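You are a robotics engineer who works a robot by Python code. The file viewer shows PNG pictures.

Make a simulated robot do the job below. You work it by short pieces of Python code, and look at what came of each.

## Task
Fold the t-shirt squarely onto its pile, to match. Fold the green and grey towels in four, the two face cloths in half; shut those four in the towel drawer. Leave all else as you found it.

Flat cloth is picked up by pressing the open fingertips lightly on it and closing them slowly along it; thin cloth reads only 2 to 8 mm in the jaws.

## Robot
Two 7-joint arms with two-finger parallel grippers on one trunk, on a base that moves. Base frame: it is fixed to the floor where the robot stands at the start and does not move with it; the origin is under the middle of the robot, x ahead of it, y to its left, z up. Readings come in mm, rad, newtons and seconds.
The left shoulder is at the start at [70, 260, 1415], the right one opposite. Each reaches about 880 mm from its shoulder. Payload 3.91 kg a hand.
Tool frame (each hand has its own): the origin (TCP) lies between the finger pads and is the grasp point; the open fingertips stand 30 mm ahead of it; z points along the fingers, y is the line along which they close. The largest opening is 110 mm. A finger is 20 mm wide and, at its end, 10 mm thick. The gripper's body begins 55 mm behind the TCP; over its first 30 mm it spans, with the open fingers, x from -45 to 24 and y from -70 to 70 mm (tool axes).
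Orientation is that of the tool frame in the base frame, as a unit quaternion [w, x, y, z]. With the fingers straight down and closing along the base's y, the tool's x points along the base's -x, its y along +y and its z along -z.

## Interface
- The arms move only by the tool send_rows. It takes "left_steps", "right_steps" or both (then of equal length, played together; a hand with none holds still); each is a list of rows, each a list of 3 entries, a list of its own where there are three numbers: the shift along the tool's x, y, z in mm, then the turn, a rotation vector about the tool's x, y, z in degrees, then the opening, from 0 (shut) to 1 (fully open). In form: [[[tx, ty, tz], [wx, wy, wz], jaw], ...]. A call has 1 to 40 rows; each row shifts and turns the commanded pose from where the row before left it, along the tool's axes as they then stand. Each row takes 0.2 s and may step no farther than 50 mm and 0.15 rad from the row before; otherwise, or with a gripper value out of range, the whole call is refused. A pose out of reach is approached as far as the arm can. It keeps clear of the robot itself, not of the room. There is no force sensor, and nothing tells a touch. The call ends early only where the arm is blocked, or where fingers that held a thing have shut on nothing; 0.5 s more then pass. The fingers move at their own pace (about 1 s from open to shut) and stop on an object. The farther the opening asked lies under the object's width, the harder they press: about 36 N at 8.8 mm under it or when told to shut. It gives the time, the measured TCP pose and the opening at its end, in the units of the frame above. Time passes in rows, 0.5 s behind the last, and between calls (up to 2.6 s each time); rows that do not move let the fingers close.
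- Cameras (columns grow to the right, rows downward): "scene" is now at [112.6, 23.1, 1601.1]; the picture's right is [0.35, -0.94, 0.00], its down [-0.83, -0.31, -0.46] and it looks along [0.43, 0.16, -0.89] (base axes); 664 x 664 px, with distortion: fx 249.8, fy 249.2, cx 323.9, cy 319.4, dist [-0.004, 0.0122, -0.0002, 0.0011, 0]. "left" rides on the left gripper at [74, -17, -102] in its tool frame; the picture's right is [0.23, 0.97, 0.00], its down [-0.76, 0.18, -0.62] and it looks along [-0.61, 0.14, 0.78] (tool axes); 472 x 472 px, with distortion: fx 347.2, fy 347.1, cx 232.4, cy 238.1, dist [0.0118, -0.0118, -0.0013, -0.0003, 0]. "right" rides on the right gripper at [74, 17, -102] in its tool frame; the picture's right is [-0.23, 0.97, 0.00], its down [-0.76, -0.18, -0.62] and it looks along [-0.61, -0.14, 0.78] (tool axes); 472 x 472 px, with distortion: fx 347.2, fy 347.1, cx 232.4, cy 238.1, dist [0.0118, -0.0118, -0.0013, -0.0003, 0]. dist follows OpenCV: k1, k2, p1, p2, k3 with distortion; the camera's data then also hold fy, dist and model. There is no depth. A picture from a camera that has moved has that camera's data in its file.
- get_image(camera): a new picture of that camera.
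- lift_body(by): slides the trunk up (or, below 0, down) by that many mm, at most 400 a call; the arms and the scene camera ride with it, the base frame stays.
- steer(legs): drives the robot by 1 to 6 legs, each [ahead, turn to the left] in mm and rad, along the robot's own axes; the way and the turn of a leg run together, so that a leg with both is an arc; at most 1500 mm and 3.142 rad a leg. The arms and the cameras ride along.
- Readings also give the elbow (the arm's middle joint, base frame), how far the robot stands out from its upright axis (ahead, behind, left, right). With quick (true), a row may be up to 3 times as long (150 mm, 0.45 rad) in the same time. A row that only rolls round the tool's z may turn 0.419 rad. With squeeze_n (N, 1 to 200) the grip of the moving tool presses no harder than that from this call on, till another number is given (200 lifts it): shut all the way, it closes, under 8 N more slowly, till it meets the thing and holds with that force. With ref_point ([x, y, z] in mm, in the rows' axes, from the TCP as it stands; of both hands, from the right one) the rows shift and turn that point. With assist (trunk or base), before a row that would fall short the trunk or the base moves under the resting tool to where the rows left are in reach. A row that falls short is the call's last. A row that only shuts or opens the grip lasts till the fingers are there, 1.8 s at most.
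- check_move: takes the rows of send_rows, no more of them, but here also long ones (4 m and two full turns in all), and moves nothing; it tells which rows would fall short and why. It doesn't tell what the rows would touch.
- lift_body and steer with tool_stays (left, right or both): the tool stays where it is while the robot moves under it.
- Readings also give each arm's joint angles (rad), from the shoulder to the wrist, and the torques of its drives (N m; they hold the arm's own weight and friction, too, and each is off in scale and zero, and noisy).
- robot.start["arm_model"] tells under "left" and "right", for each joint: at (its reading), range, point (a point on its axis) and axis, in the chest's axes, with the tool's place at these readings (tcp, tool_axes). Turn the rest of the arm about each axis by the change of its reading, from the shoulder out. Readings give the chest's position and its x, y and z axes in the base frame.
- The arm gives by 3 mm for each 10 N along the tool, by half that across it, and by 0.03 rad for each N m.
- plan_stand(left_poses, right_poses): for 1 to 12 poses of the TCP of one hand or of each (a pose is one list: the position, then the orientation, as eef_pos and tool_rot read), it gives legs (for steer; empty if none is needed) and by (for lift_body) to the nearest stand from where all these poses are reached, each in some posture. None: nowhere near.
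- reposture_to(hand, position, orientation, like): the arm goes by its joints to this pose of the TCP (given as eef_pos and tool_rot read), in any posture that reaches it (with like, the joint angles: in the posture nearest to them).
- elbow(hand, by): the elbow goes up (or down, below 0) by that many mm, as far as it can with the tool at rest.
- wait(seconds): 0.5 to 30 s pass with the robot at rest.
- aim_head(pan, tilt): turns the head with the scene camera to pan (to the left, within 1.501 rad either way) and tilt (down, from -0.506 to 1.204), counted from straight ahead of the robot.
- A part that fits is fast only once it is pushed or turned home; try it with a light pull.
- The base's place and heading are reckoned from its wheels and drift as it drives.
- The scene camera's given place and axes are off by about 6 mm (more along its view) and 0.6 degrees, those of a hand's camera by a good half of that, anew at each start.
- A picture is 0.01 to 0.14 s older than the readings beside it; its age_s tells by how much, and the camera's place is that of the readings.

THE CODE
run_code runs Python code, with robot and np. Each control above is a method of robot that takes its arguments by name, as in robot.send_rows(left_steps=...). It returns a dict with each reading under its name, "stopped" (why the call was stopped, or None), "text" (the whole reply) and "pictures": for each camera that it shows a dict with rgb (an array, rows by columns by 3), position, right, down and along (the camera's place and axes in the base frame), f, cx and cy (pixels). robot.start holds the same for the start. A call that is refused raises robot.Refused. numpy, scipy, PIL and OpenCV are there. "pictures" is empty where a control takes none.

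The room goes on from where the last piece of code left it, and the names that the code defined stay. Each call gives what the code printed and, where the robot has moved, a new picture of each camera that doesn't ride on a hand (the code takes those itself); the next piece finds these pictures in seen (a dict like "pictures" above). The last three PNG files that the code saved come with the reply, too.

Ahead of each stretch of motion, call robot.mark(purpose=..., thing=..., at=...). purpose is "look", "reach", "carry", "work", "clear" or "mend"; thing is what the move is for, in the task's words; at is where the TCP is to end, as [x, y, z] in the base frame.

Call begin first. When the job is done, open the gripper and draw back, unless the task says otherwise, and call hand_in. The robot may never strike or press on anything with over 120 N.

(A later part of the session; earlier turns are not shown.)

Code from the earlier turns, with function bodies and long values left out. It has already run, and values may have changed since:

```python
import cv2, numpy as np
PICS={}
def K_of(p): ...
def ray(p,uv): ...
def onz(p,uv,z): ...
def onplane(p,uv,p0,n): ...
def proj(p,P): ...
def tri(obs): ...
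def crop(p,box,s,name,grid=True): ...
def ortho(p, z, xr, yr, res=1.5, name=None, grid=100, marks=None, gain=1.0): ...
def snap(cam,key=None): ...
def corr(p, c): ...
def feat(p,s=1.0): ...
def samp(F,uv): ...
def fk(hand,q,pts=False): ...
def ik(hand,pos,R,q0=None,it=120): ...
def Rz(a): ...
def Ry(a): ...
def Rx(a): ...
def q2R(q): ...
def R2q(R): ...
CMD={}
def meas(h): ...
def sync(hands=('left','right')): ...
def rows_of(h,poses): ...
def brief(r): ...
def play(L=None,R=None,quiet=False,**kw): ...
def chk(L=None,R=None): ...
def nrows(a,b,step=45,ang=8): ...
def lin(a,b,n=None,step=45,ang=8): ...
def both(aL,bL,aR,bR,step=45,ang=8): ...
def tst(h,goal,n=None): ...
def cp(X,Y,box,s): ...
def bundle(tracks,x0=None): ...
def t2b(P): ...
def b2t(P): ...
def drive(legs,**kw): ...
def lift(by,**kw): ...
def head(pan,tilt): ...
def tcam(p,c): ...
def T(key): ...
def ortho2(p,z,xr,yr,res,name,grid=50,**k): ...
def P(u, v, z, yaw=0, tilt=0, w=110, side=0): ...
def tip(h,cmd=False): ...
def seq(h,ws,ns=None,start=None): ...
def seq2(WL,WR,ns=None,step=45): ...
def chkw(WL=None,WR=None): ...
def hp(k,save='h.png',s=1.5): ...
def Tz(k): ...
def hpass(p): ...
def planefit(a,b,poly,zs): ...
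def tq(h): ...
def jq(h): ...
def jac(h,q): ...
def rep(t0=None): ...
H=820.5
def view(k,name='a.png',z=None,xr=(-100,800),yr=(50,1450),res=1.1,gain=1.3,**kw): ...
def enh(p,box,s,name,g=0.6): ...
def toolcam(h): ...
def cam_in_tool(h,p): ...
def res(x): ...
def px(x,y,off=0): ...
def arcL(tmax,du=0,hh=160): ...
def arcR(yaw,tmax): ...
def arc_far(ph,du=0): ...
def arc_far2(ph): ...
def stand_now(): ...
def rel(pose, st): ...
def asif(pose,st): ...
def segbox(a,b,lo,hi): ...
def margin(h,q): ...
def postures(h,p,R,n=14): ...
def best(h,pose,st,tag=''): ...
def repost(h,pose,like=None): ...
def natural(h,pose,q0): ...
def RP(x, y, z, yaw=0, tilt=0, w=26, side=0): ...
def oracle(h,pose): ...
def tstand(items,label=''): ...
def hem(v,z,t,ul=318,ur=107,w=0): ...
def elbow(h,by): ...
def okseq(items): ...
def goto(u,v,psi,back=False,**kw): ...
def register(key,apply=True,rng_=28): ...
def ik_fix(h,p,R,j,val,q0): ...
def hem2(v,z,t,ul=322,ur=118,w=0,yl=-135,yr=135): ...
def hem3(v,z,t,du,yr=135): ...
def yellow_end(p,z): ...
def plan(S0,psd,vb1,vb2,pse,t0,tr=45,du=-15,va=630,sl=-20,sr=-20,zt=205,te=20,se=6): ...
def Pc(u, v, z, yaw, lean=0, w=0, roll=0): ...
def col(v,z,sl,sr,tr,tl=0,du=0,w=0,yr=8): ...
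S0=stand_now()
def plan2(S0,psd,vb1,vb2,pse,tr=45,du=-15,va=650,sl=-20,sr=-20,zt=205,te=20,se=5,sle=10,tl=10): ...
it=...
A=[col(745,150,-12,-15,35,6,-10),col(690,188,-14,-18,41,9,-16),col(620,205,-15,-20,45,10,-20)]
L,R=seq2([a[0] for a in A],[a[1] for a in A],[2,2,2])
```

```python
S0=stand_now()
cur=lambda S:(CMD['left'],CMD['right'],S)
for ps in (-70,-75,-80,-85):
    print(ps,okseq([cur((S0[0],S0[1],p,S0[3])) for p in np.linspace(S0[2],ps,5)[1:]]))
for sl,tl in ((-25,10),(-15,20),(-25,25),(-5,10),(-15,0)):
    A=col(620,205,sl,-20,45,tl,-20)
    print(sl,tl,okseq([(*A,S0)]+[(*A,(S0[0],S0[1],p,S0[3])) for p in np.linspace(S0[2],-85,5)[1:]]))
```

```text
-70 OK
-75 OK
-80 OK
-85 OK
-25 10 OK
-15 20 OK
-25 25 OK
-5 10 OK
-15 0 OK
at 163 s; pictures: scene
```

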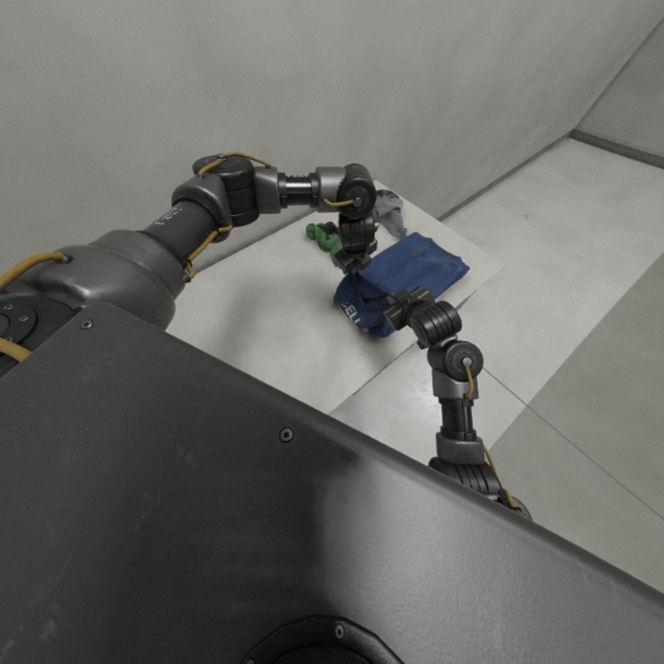

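```python
keep={h:list(CMD[h]) for h in CMD}
r=drive([[0,float(np.radians(-85-stand_now()[2]))]],tool_stays='both'); print(r['text'][:300]); print([k for k in r if k not in robot.start])
print({h:(CMD[h][0]-keep[h][0]).round(1) for h in CMD})
```

```text
t=165.1 stopped=None
 left: pos [622.7, -585.1, 1054.4] err [0.0, 0.0, 0.0] w 1.8 elbow [798.0, -387.0, 1331.0] q [1.321, 0.478, -1.515, 1.581, -1.412, -0.517, 0.649]
 right: pos [470.4, -550.2, 1044.1] err [0.0, 0.0, 0.0] w 2.2 elbow [174.0, -243.0, 1064.0] q [0.271, -0.131, -0.48, 1.738, -0.461, -1.173, -0.175]
 base [348.8, -26.4, -1.453] chest z 1415.9 out [630.0, 280.0, 480.0, 320.0]
 base in table frame [-165. 1098.] -67.9
t: 165.1
left_eef_pos: [622.7, -585.1, 1054.4]
left_tool_rot: [0.139, 0.978, -0.143, 0.067]
left_width: 1.8
left_joint angles: [1.321, 0.478, -1.515, 1.581, -1.412, -0.517, 0.649]
left_joint torques: [25.02, 1.68, 7.27, 0.0, -0.04, -0.85, -0.02]
left_elbow: [798.0, -387.0, 1331.0]
right_eef_pos: [47
['cut short']
{'left': array([1. , 0.4, 0.5]), 'right': array([ 1.5, -0.2, -0.6])}
at 165 s; pictures: scene
```

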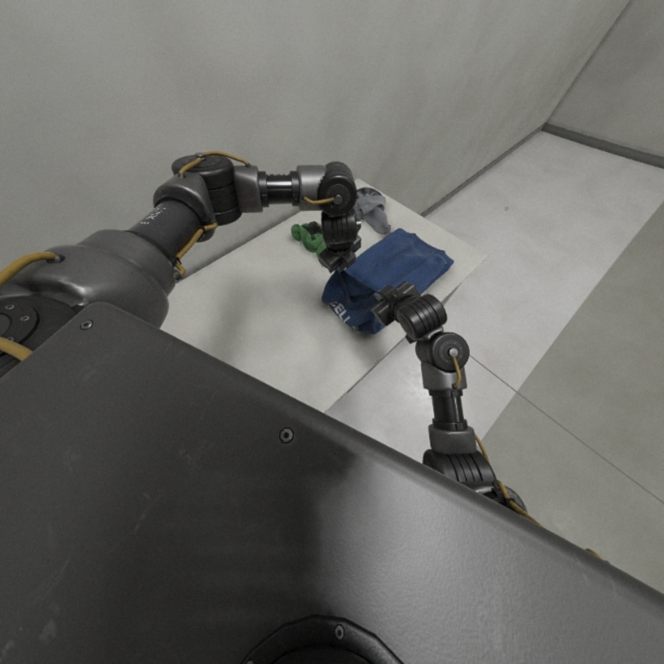

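```python
print(r['cut short'])
_brief=brief
def brief(r):
    _brief(r)
    for k in r:
        if k not in robot.start and k!='taken': print(' **',k,':',r[k])
```

```text
leg 1
at 165 s; pictures: none, as the robot has not moved
```

```python
def family(h,pose,st,q0,vals,j=2):
    p,R,_=rel(pose,st); q=np.array(q0,float)
    for v in vals:
        q2,e,el=ik_fix(h,p,R,j,v,q)
        if e<2: q=q2
        print('  ',q2.round(2),round(e,1),'elbow z',round(el[2]+st[3]))
S0=stand_now()
for st in (S0,(S0[0],S0[1],-85,S0[3])):
    print(st); family('left',CMD['left'],st,jq('left'),[-1.7,-1.5,-1.3,-1.1,-0.9,-0.7,-0.5,-0.3])
    print(' right'); family('right',CMD['right'],st,jq('right'),[-0.3,-0.6,-0.9,-1.2,-1.5])
```

```text
(np.float64(-165.1059424763406), np.float64(1098.1254452340113), np.float64(-67.89831537902346), 1415.9)
   [ 1.42  0.46 -1.7   1.6  -1.29 -0.44  0.7 ] 0.0 elbow z 1360
   [ 1.31  0.47 -1.5   1.57 -1.42 -0.52  0.64] 0.0 elbow z 1328
   [ 1.19  0.5  -1.3   1.57 -1.45 -0.61  0.52] 13.8 elbow z 1294
   [ 1.05  0.52 -1.1   1.57 -1.45 -0.7   0.39] 29.0 elbow z 1259
   [ 0.92  0.5  -0.9   1.57 -1.45 -0.81  0.25] 41.8 elbow z 1224
   [ 0.79  0.45 -0.7   1.57 -1.45 -0.95  0.1 ] 52.3 elbow z 1188
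   [ 0.68  0.36 -0.5   1.56 -1.45 -1.13 -0.07] 59.5 elbow z 1154
   [ 0.6   0.21 -0.3   1.53 -1.45 -1.38 -0.27] 60.9 elbow z 1126
 right
   [ 0.14 -0.35 -0.3   1.76 -0.17 -1.22 -0.75] 0.0 elbow z 1071
   [ 0.36 -0.02 -0.6   1.74 -0.56 -1.13  0.1 ] 0.0 elbow z 1071
   [ 0.57  0.15 -0.9   1.73 -0.62 -1.04  0.53] 0.0 elbow z 1109
   [ 0.79  0.24 -1.2   1.74 -0.59 -0.96  0.84] 0.0 elbow z 1160
   [ 1.    0.27 -1.5   1.74 -0.52 -0.89  1.1 ] 0.0 elbow z 1218
(np.float64(-165.1059424763406), np.float64(1098.1254452340113), -85, 1415.9)
   [ 1.39  0.89 -1.7   1.93 -1.34 -0.51  0.91] 0.0 elbow z 1366
   [ 1.26  0.9  -1.5   1.92 -1.45 -0.55  0.89] 0.1 elbow z 1340
   [ 1.12  0.93 -1.3   1.92 -1.45 -0.58  0.78] 12.7 elbow z 1315
   [ 0.97  0.95 -1.1   1.92 -1.45 -0.62  0.68] 23.9 elbow z 1291
   [ 0.81  0.95 -0.9   1.92 -1.45 -0.66  0.58] 34.3 elbow z 1266
   [ 0.66  0.94 -0.7   1.93 -1.45 -0.71  0.48] 44.3 elbow z 1241
   [ 0.51  0.9  -0.5   1.94 -1.45 -0.76  0.37] 54.2 elbow z 1214
   [ 0.38  0.83 -0.3   1.95 -1.45 -0.84  0.24] 64.3 elbow z 1182
 right
   [ 0.34 -0.38 -0.3   1.4  -0.89 -1.04 -0.25] 44.3 elbow z 1099
   [ 0.32 -0.36 -0.6   1.45 -0.38 -1.1  -0.42] 0.0 elbow z 1094
   [ 0.56 -0.18 -0.9   1.43 -0.58 -0.96  0.19] 0.0 elbow z 1114
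   [ 0.78 -0.09 -1.2   1.43 -0.6  -0.83  0.58] 0.0 elbow z 1158
   [ 1.   -0.07 -1.5   1.44 -0.54 -0.71  0.91] 0.0 elbow z 1215
at 165 s; pictures: none, as the robot has not moved
```

```python
elbow('left',40); elbow('right',70)
keep={h:list(CMD[h]) for h in CMD}
r=drive([[0,float(np.radians(-85-stand_now()[2]))]],tool_stays='both')
print({h:(CMD[h][0]-keep[h][0]).round(1) for h in CMD})
PICS['s48']=snap('scene'); register('s48'); print(stand_now(),tip('left'),tip('right'))
```

```text
t=166.3 stopped=None
 left: pos [622.4, -585.4, 1054.2] err [-0.3, -0.3, -0.2] w 1.8 elbow [795.0, -397.0, 1372.0] q [1.459, 0.464, -1.77, 1.611, -1.246, -0.408, 0.717]
 right: pos [471.3, -550.2, 1043.9] err [0.9, 0.0, -0.2] w 2.2 elbow [174.0, -243.0, 1064.0] q [0.272, -0.129, -0.485, 1.735, -0.454, -1.168, -0.176]
 base [348.8, -26.4, -1.453] chest z 1416.7 out [630.0, 280.0, 480.0, 320.0]
t=167.8 stopped=None
 left: pos [621.8, -586.0, 1054.1] err [-0.9, -0.9, -0.3] w 1.8 elbow [794.0, -397.1, 1372.0] q [1.459, 0.464, -1.77, 1.609, -1.248, -0.408, 0.717]
 right: pos [470.5, -550.7, 1043.6] err [0.1, -0.5, -0.5] w 2.2 elbow [80.0, -371.0, 1129.0] q [0.658, 0.187, -1.023, 1.724, -0.602, -1.002, 0.653]
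 base [348.8, -26.4, -1.453] chest z 1416.8 out [630.0, 280.0, 480.0, 370.0]
t=171.2 stopped=None
 left: pos [624.0, -584.3, 1054.6] err [0.0, 0.0, 0.0] w 1.8 elbow [815.0, -446.0, 1377.0] q [1.45, 0.894, -1.787, 1.941, -1.29, -0.487, 0.92]
 right: pos [472.7, -549.4, 1043.7] err [0.0, 0.0, 0.0] w 2.2 elbow [102.0, -317.1, 1149.0] q [0.742, -0.115, -1.145, 1.421, -0.606, -0.853, 0.52]
 base [346.8, -26.3, -1.753] chest z 1415.5 out [540.0, 280.0, 610.0, 320.0]
 base in table frame [-167. 1098.] -85.1
{'left': array([1.3, 0.8, 0.2]), 'right': array([ 2.3,  0.8, -0.4])}
register [-0.56 -0.02 -0.21] {'far': (19, 0.0), 'right': (13, 0.2), 'left': (0, 0.0)}
(np.float64(-166.79995018352778), np.float64(1099.683013742793), np.float64(-85.29766401234045), 1415.5) [ 251.399  625.869 1025.988] [ 111.176  617.558 1023.546]
at 171 s; pictures: scene
```

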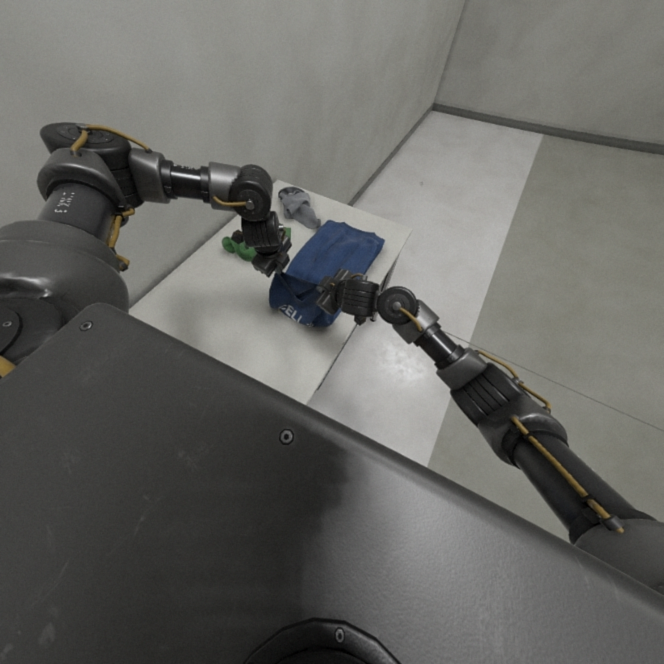

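```python
drive([[340,0]])
PICS['s49']=snap('scene'); register('s49'); print(stand_now(),tip('left'),tip('right'))
hp('49','a.png'); view('49','b.png',z=H+35,yr=(0,900),xr=(-50,600),res=0.7)
```

```text
t=173.7 stopped=None
 left: pos [566.9, -907.6, 1056.2] err [0.0, 0.0, 0.0] w 1.8 elbow [757.0, -771.0, 1378.0] q [1.45, 0.892, -1.787, 1.941, -1.293, -0.487, 0.922]
 right: pos [416.5, -873.5, 1044.8] err [0.0, 0.0, 0.0] w 2.2 elbow [44.0, -646.0, 1150.0] q [0.742, -0.115, -1.147, 1.419, -0.604, -0.853, 0.518]
 base [288.4, -353.6, -1.753] chest z 1415.5 out [540.0, 280.0, 610.0, 320.0]
 base in table frame [-138.  768.] -85.3
register [ 1.45 -1.78 -0.2 ] {'far': (17, 0.0), 'right': (9, 0.3), 'left': (0, 0.0)}
(np.float64(-136.60768881177586), np.float64(768.5606122266471), np.float64(-85.50198107686467), 1415.5) [ 280.191  297.47  1027.596] [ 140.972  289.067 1024.689]
at 174 s; pictures: scene, a.png, b.png
```

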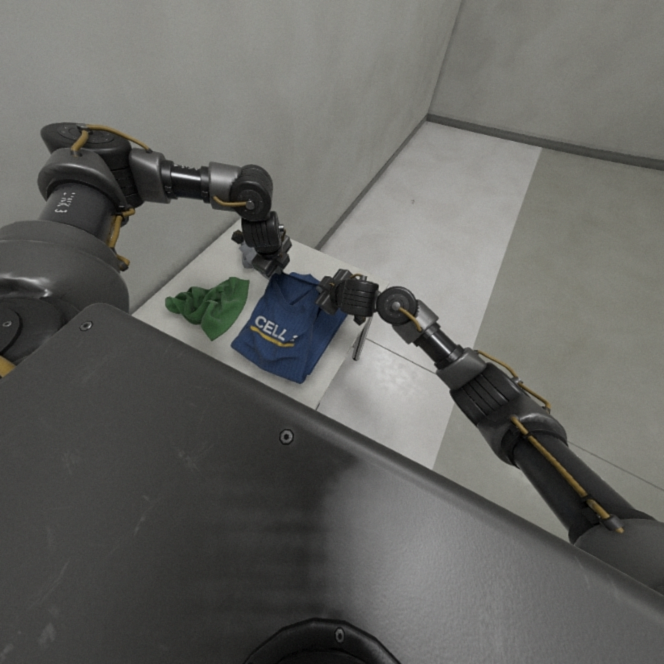

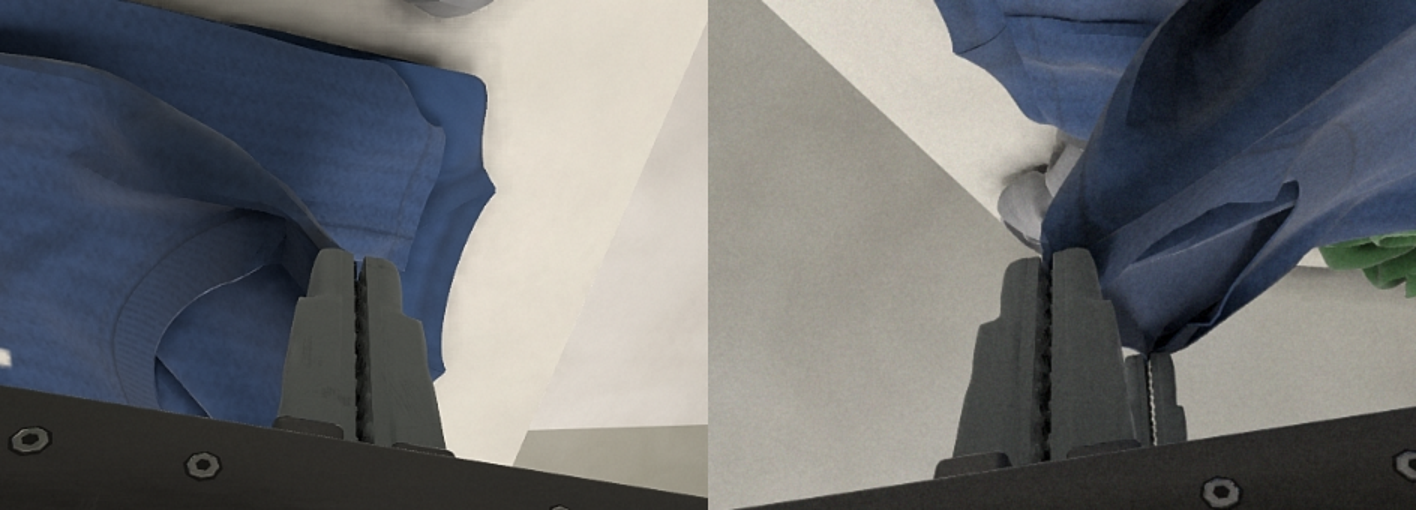

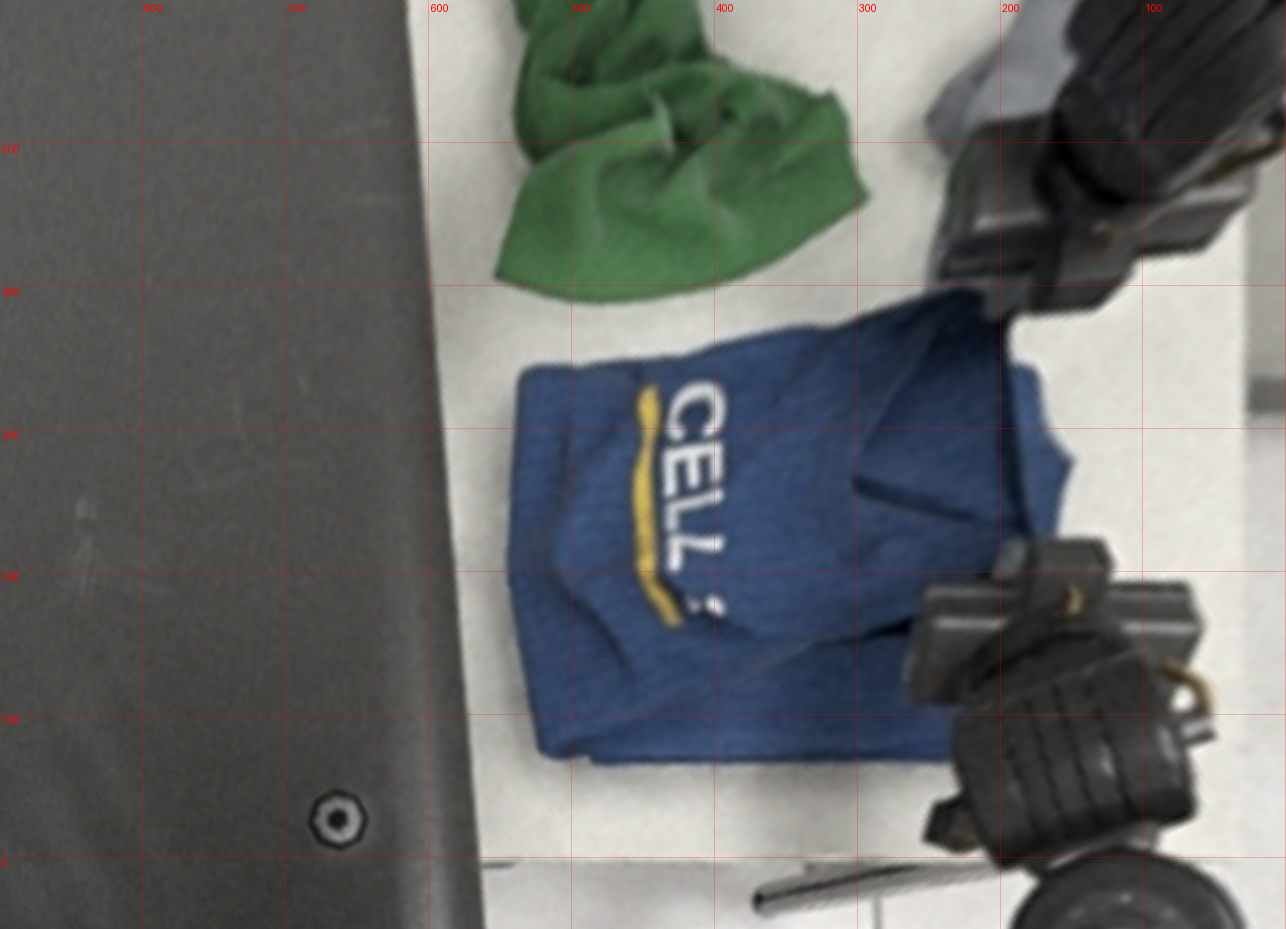

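```python
def arc_stands(S,D,turn,n=4):
    out=[]
    for f in np.arange(1,n+1)/n:
        a=np.radians(turn*f); c=D*f*np.sinc(a/2/np.pi); hd=np.radians(S[2])+a/2
        out.append((S[0]+c*np.cos(hd),S[1]+c*np.sin(hd),S[2]+turn*f,S[3]))
    return out
S0=stand_now()
for D,turn in ((170,32),(185,36)):
    A=arc_stands(S0,D,turn); Sd=A[-1]; print(np.round(A))
    base=[(CMD['left'],CMD['right'],s) for s in A]
    for W in ([col(280,170,-12,-20,25,5,10),col(250,135,-6,-16,14,0,10),col(210,95,0,-8,8,0,10),col(172,62,5,0,5,0,10)],
              [col(280,170,-12,-20,32,5,10),col(250,135,-6,-16,24,0,10),col(210,95,0,-8,16,0,10),col(172,62,5,0,10,0,10)]):
        print(okseq(base+[(*w,Sd) for w in W]))
    family('left',CMD['left'],A[1],jq('left'),[-1.8]);family('left',CMD['left'],Sd,jq('left'),[-1.8,-2.0])
    family('right',CMD['right'],A[1],jq('right'),[-1.15]);family('right',CMD['right'],Sd,jq('right'),[-1.15,-1.5])
```

```text
[[-130.  727.  -78. 1416.]
 [-118.  686.  -70. 1416.]
 [-101.  647.  -62. 1416.]
 [ -78.  611.  -54. 1416.]]
r:6, 7  meet the robot's body
OK
   [ 1.46  0.59 -1.8   2.01 -1.36 -0.52  1.03] 0.0 elbow z 1371
   [ 1.44  0.26 -1.8   2.03 -1.44 -0.53  1.12] 0.0 elbow z 1361
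   [ 1.58  0.21 -2.    2.04 -1.24 -0.48  1.16] 0.0 elbow z 1406
   [ 0.56  0.17 -1.15  1.93 -0.47 -1.2   0.61] 0.0 elbow z 1103
   [ 0.49  0.33 -1.15  2.29 -1.12 -1.58  1.48] 0.0 elbow z 1097
   [ 0.73  0.39 -1.5   2.29 -0.75 -1.57  1.46] 0.0 elbow z 1147
[[-129.  723.  -77. 1416.]
 [-115.  679.  -68. 1416.]
 [ -94.  638.  -59. 1416.]
 [ -67.  600.  -50. 1416.]]
r:6, 7, 8  meet the robot's body
OK
   [ 1.46  0.54 -1.8   2.   -1.37 -0.51  1.03] 0.0 elbow z 1370
   [ 1.44  0.17 -1.8   2.01 -1.44 -0.53  1.12] 0.0 elbow z 1359
   [ 1.58  0.12 -2.    2.02 -1.23 -0.47  1.15] 0.0 elbow z 1407
   [ 0.53  0.2  -1.15  1.97 -0.4  -1.24  0.57] 0.0 elbow z 1098
   [ 0.43  0.38 -1.15  2.37 -1.06 -1.66  1.46] 0.0 elbow z 1091
   [ 0.68  0.43 -1.5   2.36 -0.76 -1.67  1.5 ] 0.0 elbow z 1139
at 174 s; pictures: scene
```

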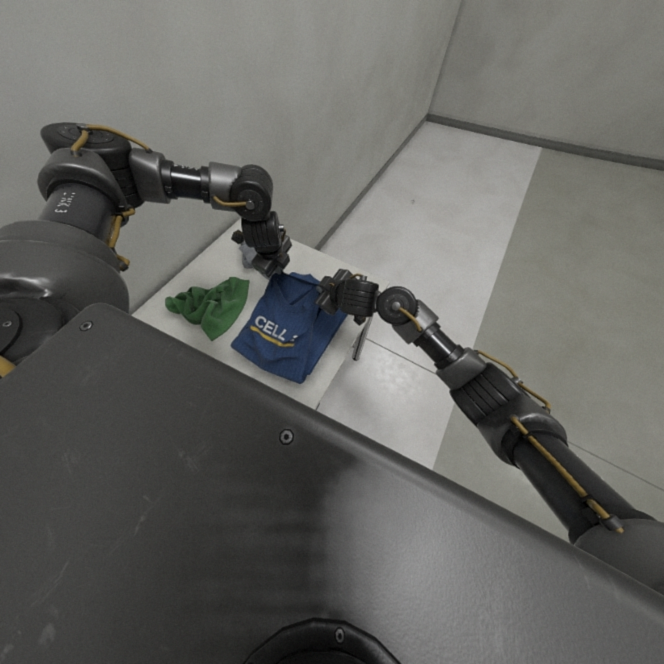

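```python
L=seq('left',[P(280,297,H+205,180,-2,0,-15)])
if 'short' not in chk(L,None)['text']:
    play(L,None)
    keep={h:list(CMD[h]) for h in CMD}
    drive([[168,float(np.radians(31))]],tool_stays='both')
    print({h:(CMD[h][0]-keep[h][0]).round(1) for h in CMD})
    head(0.1,1.1)
    PICS['s50']=snap('scene'); register('s50'); print(stand_now(),tip('left'),tip('right'))
    hp('50','a.png'); view('50','b.png',z=H+35,yr=(0,900),xr=(-50,600),res=0.7)
```

```text
every row is in reach
t=174.8 stopped=None
 left: pos [571.6, -912.1, 1052.8] err [-0.8, -2.7, -1.7] w 1.8 elbow [794.0, -739.0, 1373.0] q [1.4, 1.021, -1.719, 1.901, -1.105, -0.332, 0.728]
 right: pos [416.5, -875.7, 1043.5] err [0.0, -2.2, -1.3] w 2.2 elbow [44.0, -646.0, 1150.0] q [0.742, -0.117, -1.147, 1.419, -0.602, -0.853, 0.518]
 base [288.4, -353.6, -1.753] chest z 1415.5 out [540.0, 280.0, 640.0, 320.0]
 ** left joints allow a turn about the tool's z of : [3.84, -2.269]
t=180.4 stopped=None
 left: pos [568.7, -914.5, 1053.4] err [0.0, 0.0, 0.0] w 1.8 elbow [814.0, -779.0, 1353.0] q [1.412, 0.424, -1.74, 1.998, -1.222, -0.415, 0.892]
 right: pos [413.6, -877.6, 1043.1] err [0.0, 0.0, 0.0] w 2.2 elbow [142.0, -1024.0, 1275.0] q [1.239, 0.243, -2.241, 2.279, 0.079, -1.532, 1.393]
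 base [303.8, -517.1, -1.216] chest z 1415.2 out [510.0, 280.0, 450.0, 410.0]
 base in table frame [-80. 615.] -54.7
{'left': array([-3.7, -5.1, -1.1]), 'right': array([-2.9, -4.1, -1.7])}
register [-1.67  3.01  0.53] {'far': (17, -0.0), 'right': (16, 0.2), 'left': (0, 0.0)}
(np.float64(-78.81601413289009), np.float64(613.3071766325721), np.float64(-54.258759014823724), 1415.2) [ 281.534  293.313 1024.208] [ 143.014  284.882 1022.746]
at 182 s; pictures: scene, a.png, b.png
```

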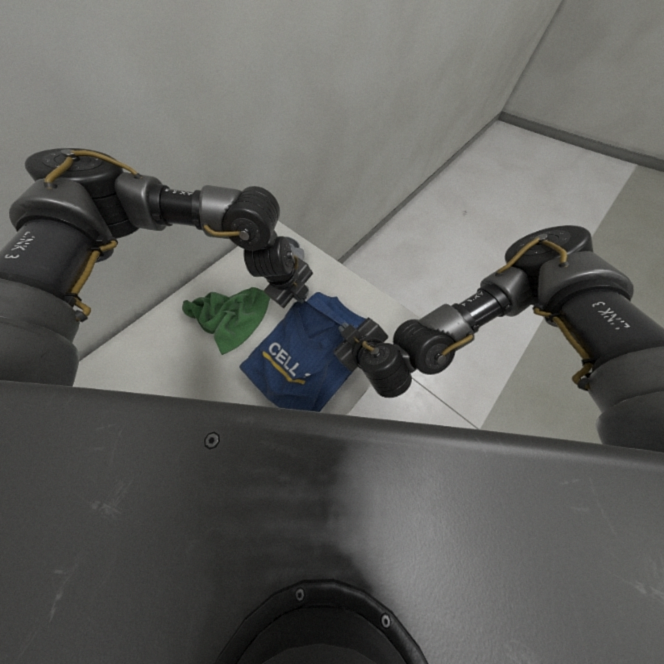

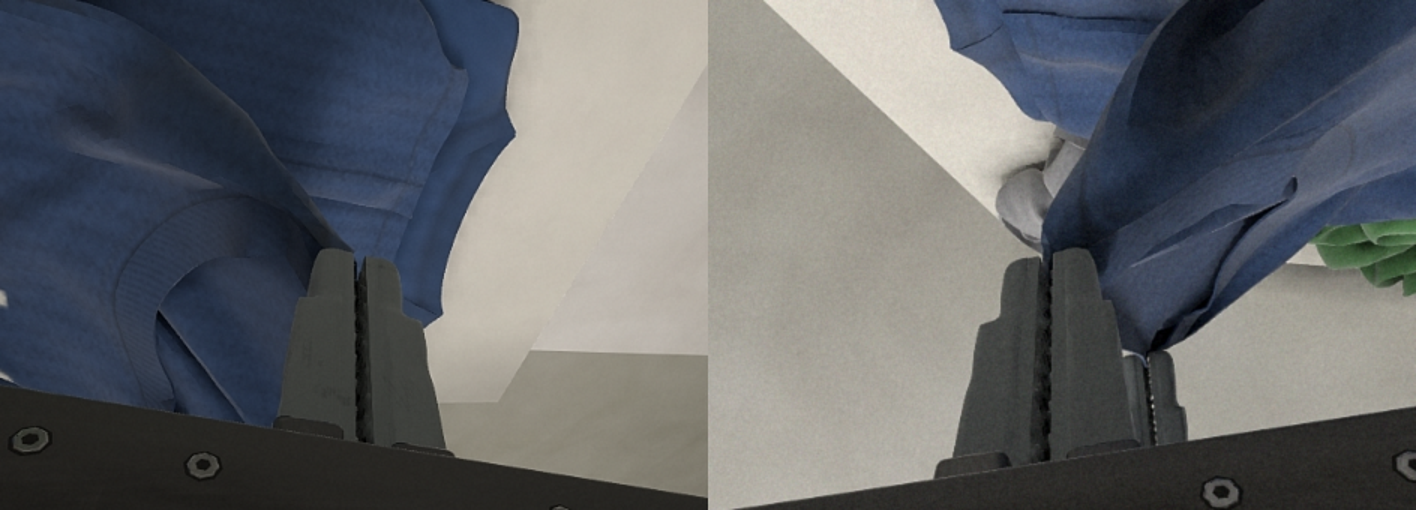

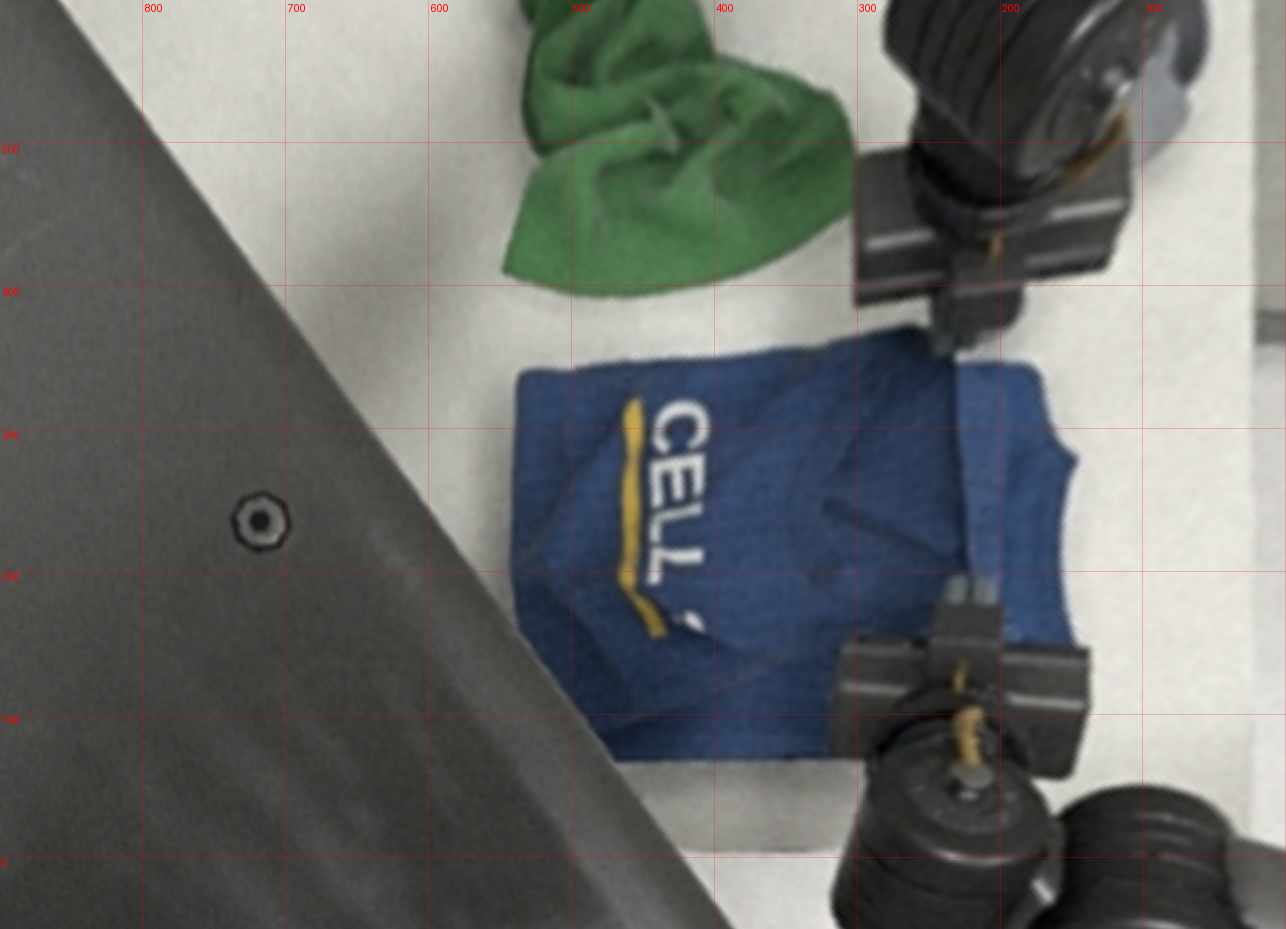

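```python
def col(v,z,sl,sr,tr,tl=0,ul=281,ur=134,w=0,yr=8,yl=180):
    return P(ul,v+3,H+z,yl,tl,w,sl),P(ur,v-5,H+z,yr,tr,w,sr)
S=stand_now()
for tr in (-10,0,8):
  for sl,sr in ((0,0),(-8,-8),(8,8),(15,15)):
    W=[col(288,200,-10,-12,22,0),col(280,190,sl,sr,tr,5),col(240,140,sl,sr,tr,5),col(205,95,sl,sr,tr,3),col(175,62,sl,sr,tr,0)]
    print(tr,sl,sr,okseq([(*w,S) for w in W]))
```

```text
-10 0 0 r:1, 2, 3, 4, 5  meet the robot's body
-10 -8 -8 r:1, 2, 3, 4, 5  meet the robot's body
-10 8 8 r:1, 2, 3, 4, 5  meet the robot's body
-10 15 15 l:5 (1 is at the shoulder) | r:1, 2, 3, 4, 5  meet the robot's body
0 0 0 r:1, 2, 3, 4, 5  meet the robot's body
0 -8 -8 r:1, 2, 3, 4, 5  meet the robot's body
0 8 8 r:1, 2, 3, 4, 5  meet the robot's body
0 15 15 l:5 (1 is at the shoulder) | r:1, 2, 3, 4, 5  meet the robot's body
8 0 0 r:1, 2, 3, 4, 5  meet the robot's body
8 -8 -8 r:1, 2, 3, 4, 5  meet the robot's body
8 8 8 r:1, 2, 3, 4, 5  meet the robot's body
8 15 15 l:5 (1 is at the shoulder) | r:1, 2, 3, 4, 5  meet the robot's body
at 182 s; pictures: scene
```

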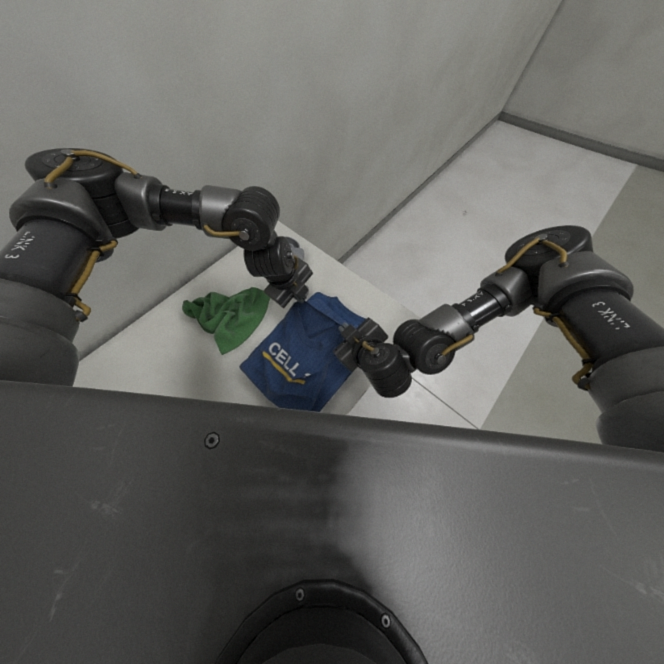

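```python
print(jq('right'))
family('right',CMD['right'],S,jq('right'),[-2.5,-2.24,-2.0,-1.7,-1.4,-1.1,-0.8])
for tr,v,z in ((22,288,200),(0,280,190),(0,240,140),(0,175,62)):
    print(tr,v,z)
    for j5 in (-1.3,-0.7,0,0.7,1.3):
      for q0 in ([1.3,.3,-1.8,2,j5,-0.7,0.5],[0.3,.2,-.7,2,j5,-1.9,0]):
        p,R,_=rel(col(v,z,0,-5,tr)[1],S); q,e,el=ik_fix('right',p,R,4,j5,q0)
        if e<2: print('   ',q.round(2),'elbow z',round(el[2]+S[3]))
print(robot.check_move(right_steps=rows_of('right',[col(288,200,-10,-12,22,0)[1]]))['text'])
```

```text
[ 1.237  0.243 -2.239  2.279  0.079 -1.532  1.391]
   [ 1.38  0.1  -2.5   2.28  0.44 -1.52  1.34] 0.0 elbow z 1319
   [ 1.24  0.25 -2.24  2.28  0.08 -1.52  1.39] 0.0 elbow z 1277
   [ 1.09  0.33 -2.    2.28 -0.22 -1.52  1.43] 0.0 elbow z 1235
   [ 0.89  0.38 -1.7   2.28 -0.57 -1.53  1.48] 0.0 elbow z 1185
   [ 0.69  0.37 -1.4   2.27 -0.91 -1.53  1.52] 0.0 elbow z 1138
   [ 0.49  0.3  -1.1   2.27 -1.26 -1.54  1.56] 0.0 elbow z 1095
   [ 0.28  0.18 -0.8   2.28 -1.45 -1.54  1.41] 3.8 elbow z 1060
22 288 200
    [ 1.39  0.15 -1.85  2.18 -1.3  -0.7   2.47] elbow z 1338
    [ 1.75 -0.07 -2.35  2.2  -0.7  -0.65  2.54] elbow z 1463
    [ 0.05 -0.1  -0.58  2.2   0.   -1.91 -0.49] elbow z 1042
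    [ 0.33  0.16 -1.06  2.2   0.7  -1.92 -0.6 ] elbow z 1063
    [ 0.33  0.16 -1.06  2.2   0.7  -1.92 -0.6 ] elbow z 1063
    [ 0.67  0.24 -1.54  2.18  1.3  -1.96 -0.67] elbow z 1123
    [ 0.67  0.24 -1.54  2.18  1.3  -1.96 -0.67] elbow z 1123
0 280 190
    [ 1.53 -0.04 -1.94  1.88 -1.3  -0.2   2.4 ] elbow z 1388
    [ 1.86 -0.27 -2.41  1.93 -0.7  -0.05  2.55] elbow z 1496
0 240 140
    [ 1.39  0.05 -1.92  1.72 -1.3  -0.3   2.16] elbow z 1335
    [ 1.72 -0.19 -2.48  1.79 -0.7  -0.08  2.39] elbow z 1446
0 175 62
    [ 1.12  0.16 -1.7   1.36 -1.3  -0.48  1.67] elbow z 1247
    [ 0.34 -0.24 -0.01  1.36 -1.3  -1.86  0.28] elbow z 1079
    [ 1.5  -0.08 -2.5   1.49 -0.7  -0.07  2.09] elbow z 1364
    [ 0.28 -0.15 -0.24  1.49 -0.7  -1.79 -0.13] elbow z 1064
    [ 0.27 -0.06 -0.49  1.54  0.   -1.77 -0.59] elbow z 1060
    [ 0.35 -0.01 -0.75  1.49  0.7  -1.79 -1.05] elbow z 1068
    [ 0.35 -0.01 -0.75  1.49  0.7  -1.79 -1.05] elbow z 1068
    [ 0.46 -0.01 -0.96  1.36  1.3  -1.86 -1.47] elbow z 1085
    [ 0.46 -0.01 -0.96  1.36  1.3  -1.86 -1.47] elbow z 1085
right hand would fall short: row 1 (row 1: the arm would meet the robot's body; short by 2.0 mm and 0.105 rad; another posture of the arm reaches the last pose; with assist the robot looks for a place from which the rows are in reach)
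at 182 s; pictures: scene
```

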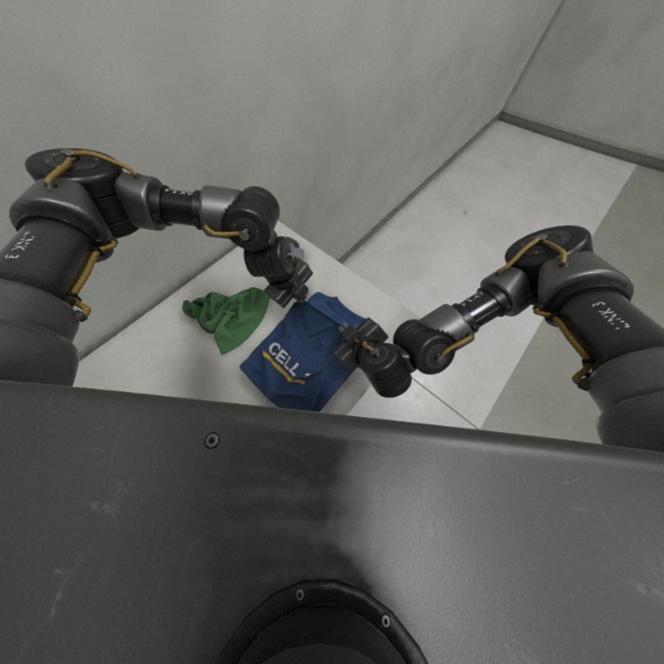

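```python
for tr1,sr1,tr2,sr2 in ((42,0,20,5),(42,15,20,15),(38,-5,25,5),(45,10,30,20),(30,10,15,10)):
  for sr in (0,10):
    W=[col(288,200,-10,sr1,tr1,0),col(285,195,-5,sr2,tr2,0),col(280,190,0,sr,0,3),col(240,140,0,sr,0,3),col(205,95,3,sr,0,3),col(175,62,5,sr,0,0)]
    print(tr1,sr1,tr2,sr2,sr,okseq([(*w,S) for w in W]))
```

```text
42 0 20 5 0 OK
42 0 20 5 10 OK
42 15 20 15 0 OK
42 15 20 15 10 OK
38 -5 25 5 0 r:1, 2, 3, 4, 5 pose from this posture
38 -5 25 5 10 r:1, 2, 3, 4, 5 pose from this posture
45 10 30 20 0 OK
45 10 30 20 10 OK
30 10 15 10 0 r:1, 2, 3, 4, 5 pose from this posture
30 10 15 10 10 r:1, 2, 3, 4, 5, 6 pose from this posture
at 182 s; pictures: scene
```

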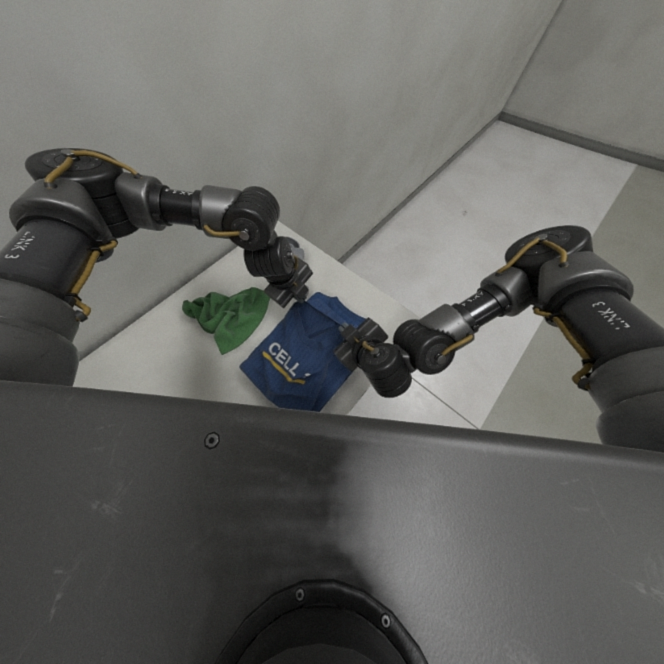

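```python
W=[col(288,200,-10,8,42,0),col(285,195,-5,12,20,0),col(280,188,0,10,0,3,yr=5)]
L,R=seq2([a[0] for a in W],[a[1] for a in W])
if 'short' not in chk(L,R)['text']:
    play(L,R); hp('51','a.png'); view('51','b.png',z=H+35,yr=(0,900),xr=(-50,600),res=0.7)
```

```text
every row is in reach
t=185.5 stopped=None
 left: pos [560.2, -930.9, 1038.2] err [-0.8, 0.1, -0.3] w 1.8 elbow [742.0, -832.0, 1390.0] q [1.534, 0.188, -1.936, 1.735, -1.25, -0.129, 0.915]
 right: pos [417.8, -905.0, 1037.7] err [0.5, -0.1, -0.3] w 2.2 elbow [185.0, -1025.0, 1307.0] q [1.283, 0.152, -1.585, 1.773, -1.463, -0.154, 2.14]
 base [303.8, -517.1, -1.217] chest z 1415.1 out [530.0, 280.0, 370.0, 340.0]
 ** left joints allow a turn about the tool's z of : [4.014, -2.094]
 ** right joints allow a turn about the tool's z of : [0.873, -5.236]
at 186 s; pictures: scene, a.png, b.png
```

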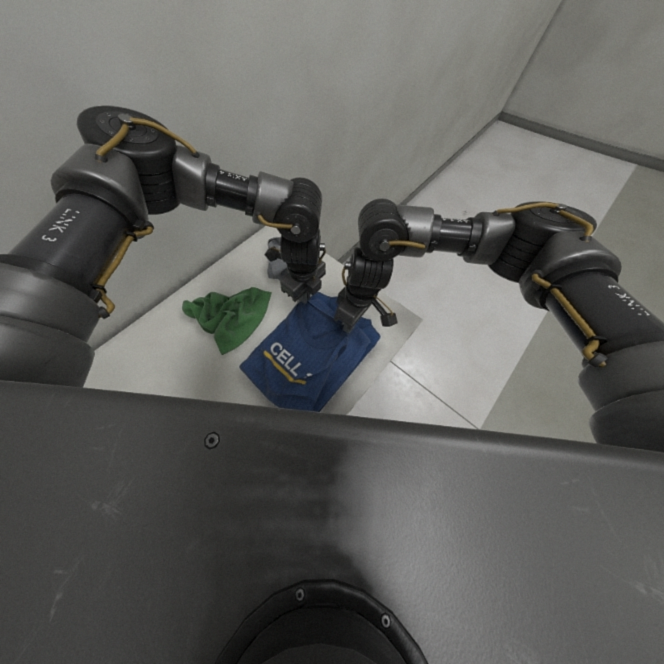

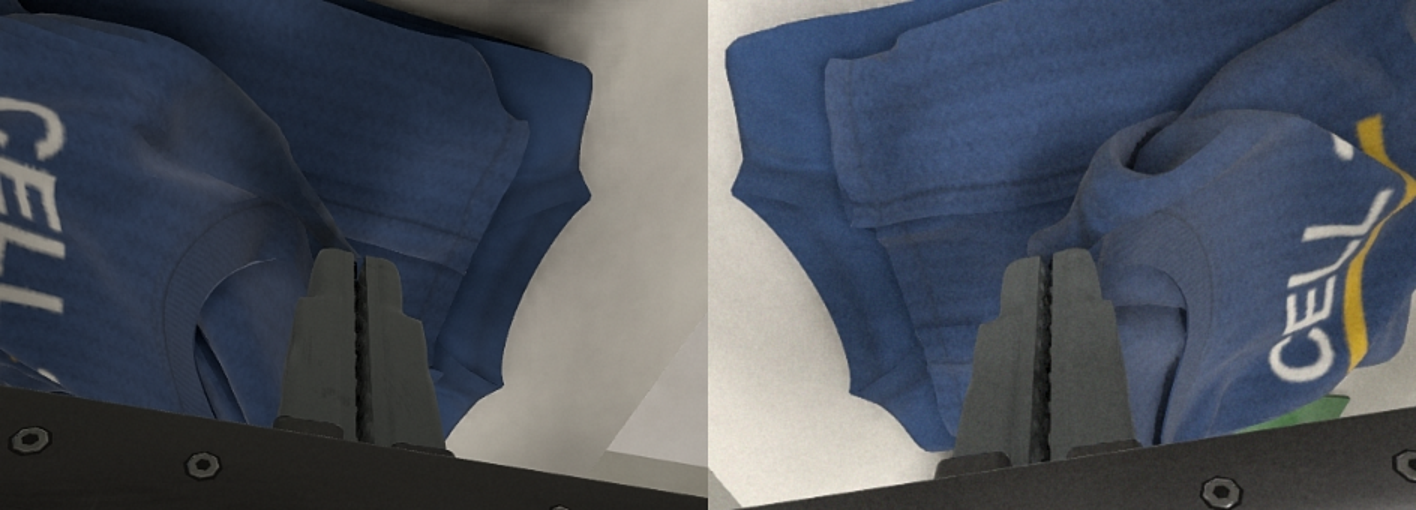

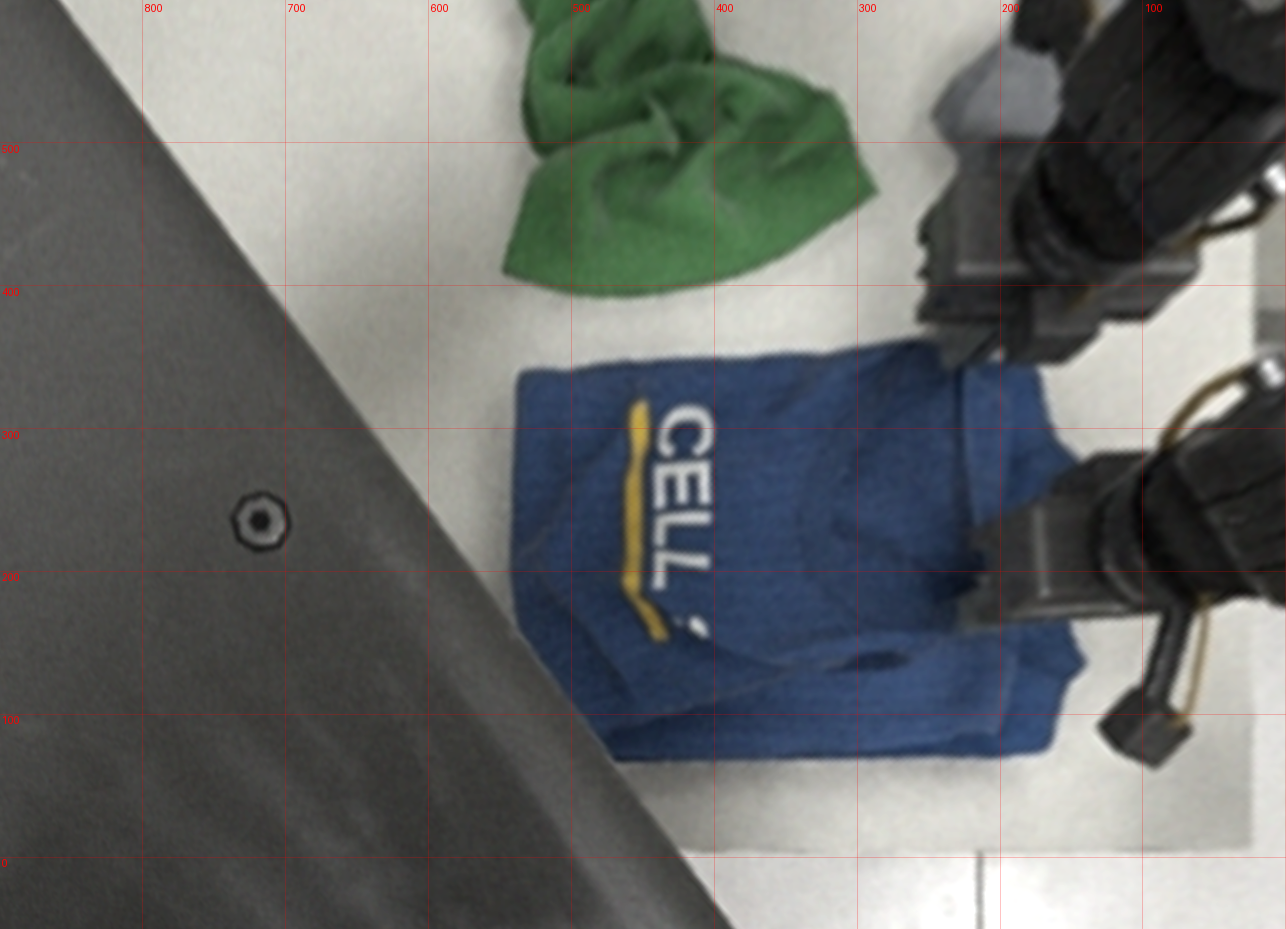

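```python
enh(PICS['r51'],(172,0,472,300),3.2,'a.png')
enh(PICS['l51'],(0,0,300,300),3.2,'b.png')
enh(PICS['s51'],(230,280,400,420),6,'c.png')
print('bar near end',tri([(T('r51'),px(1370,118,708)),(T('s51'),proj(T('s51'),[153,438,H+35])[0])]))
print('bar far end',tri([(T('r51'),px(1356,365,708)),(T('s51'),proj(T('s51'),[320,452,H+35])[0])]))
```

```text
bar near end (array([142.911, 442.956, 901.45 ]), [[-0.1, 0.4], [0.1, 0.1]])
bar far end (array([290.884, 458.72 , 916.313]), [[-1.1, 2.6], [0.2, 0.9]])
at 186 s; pictures: a.png, b.png, c.png
```

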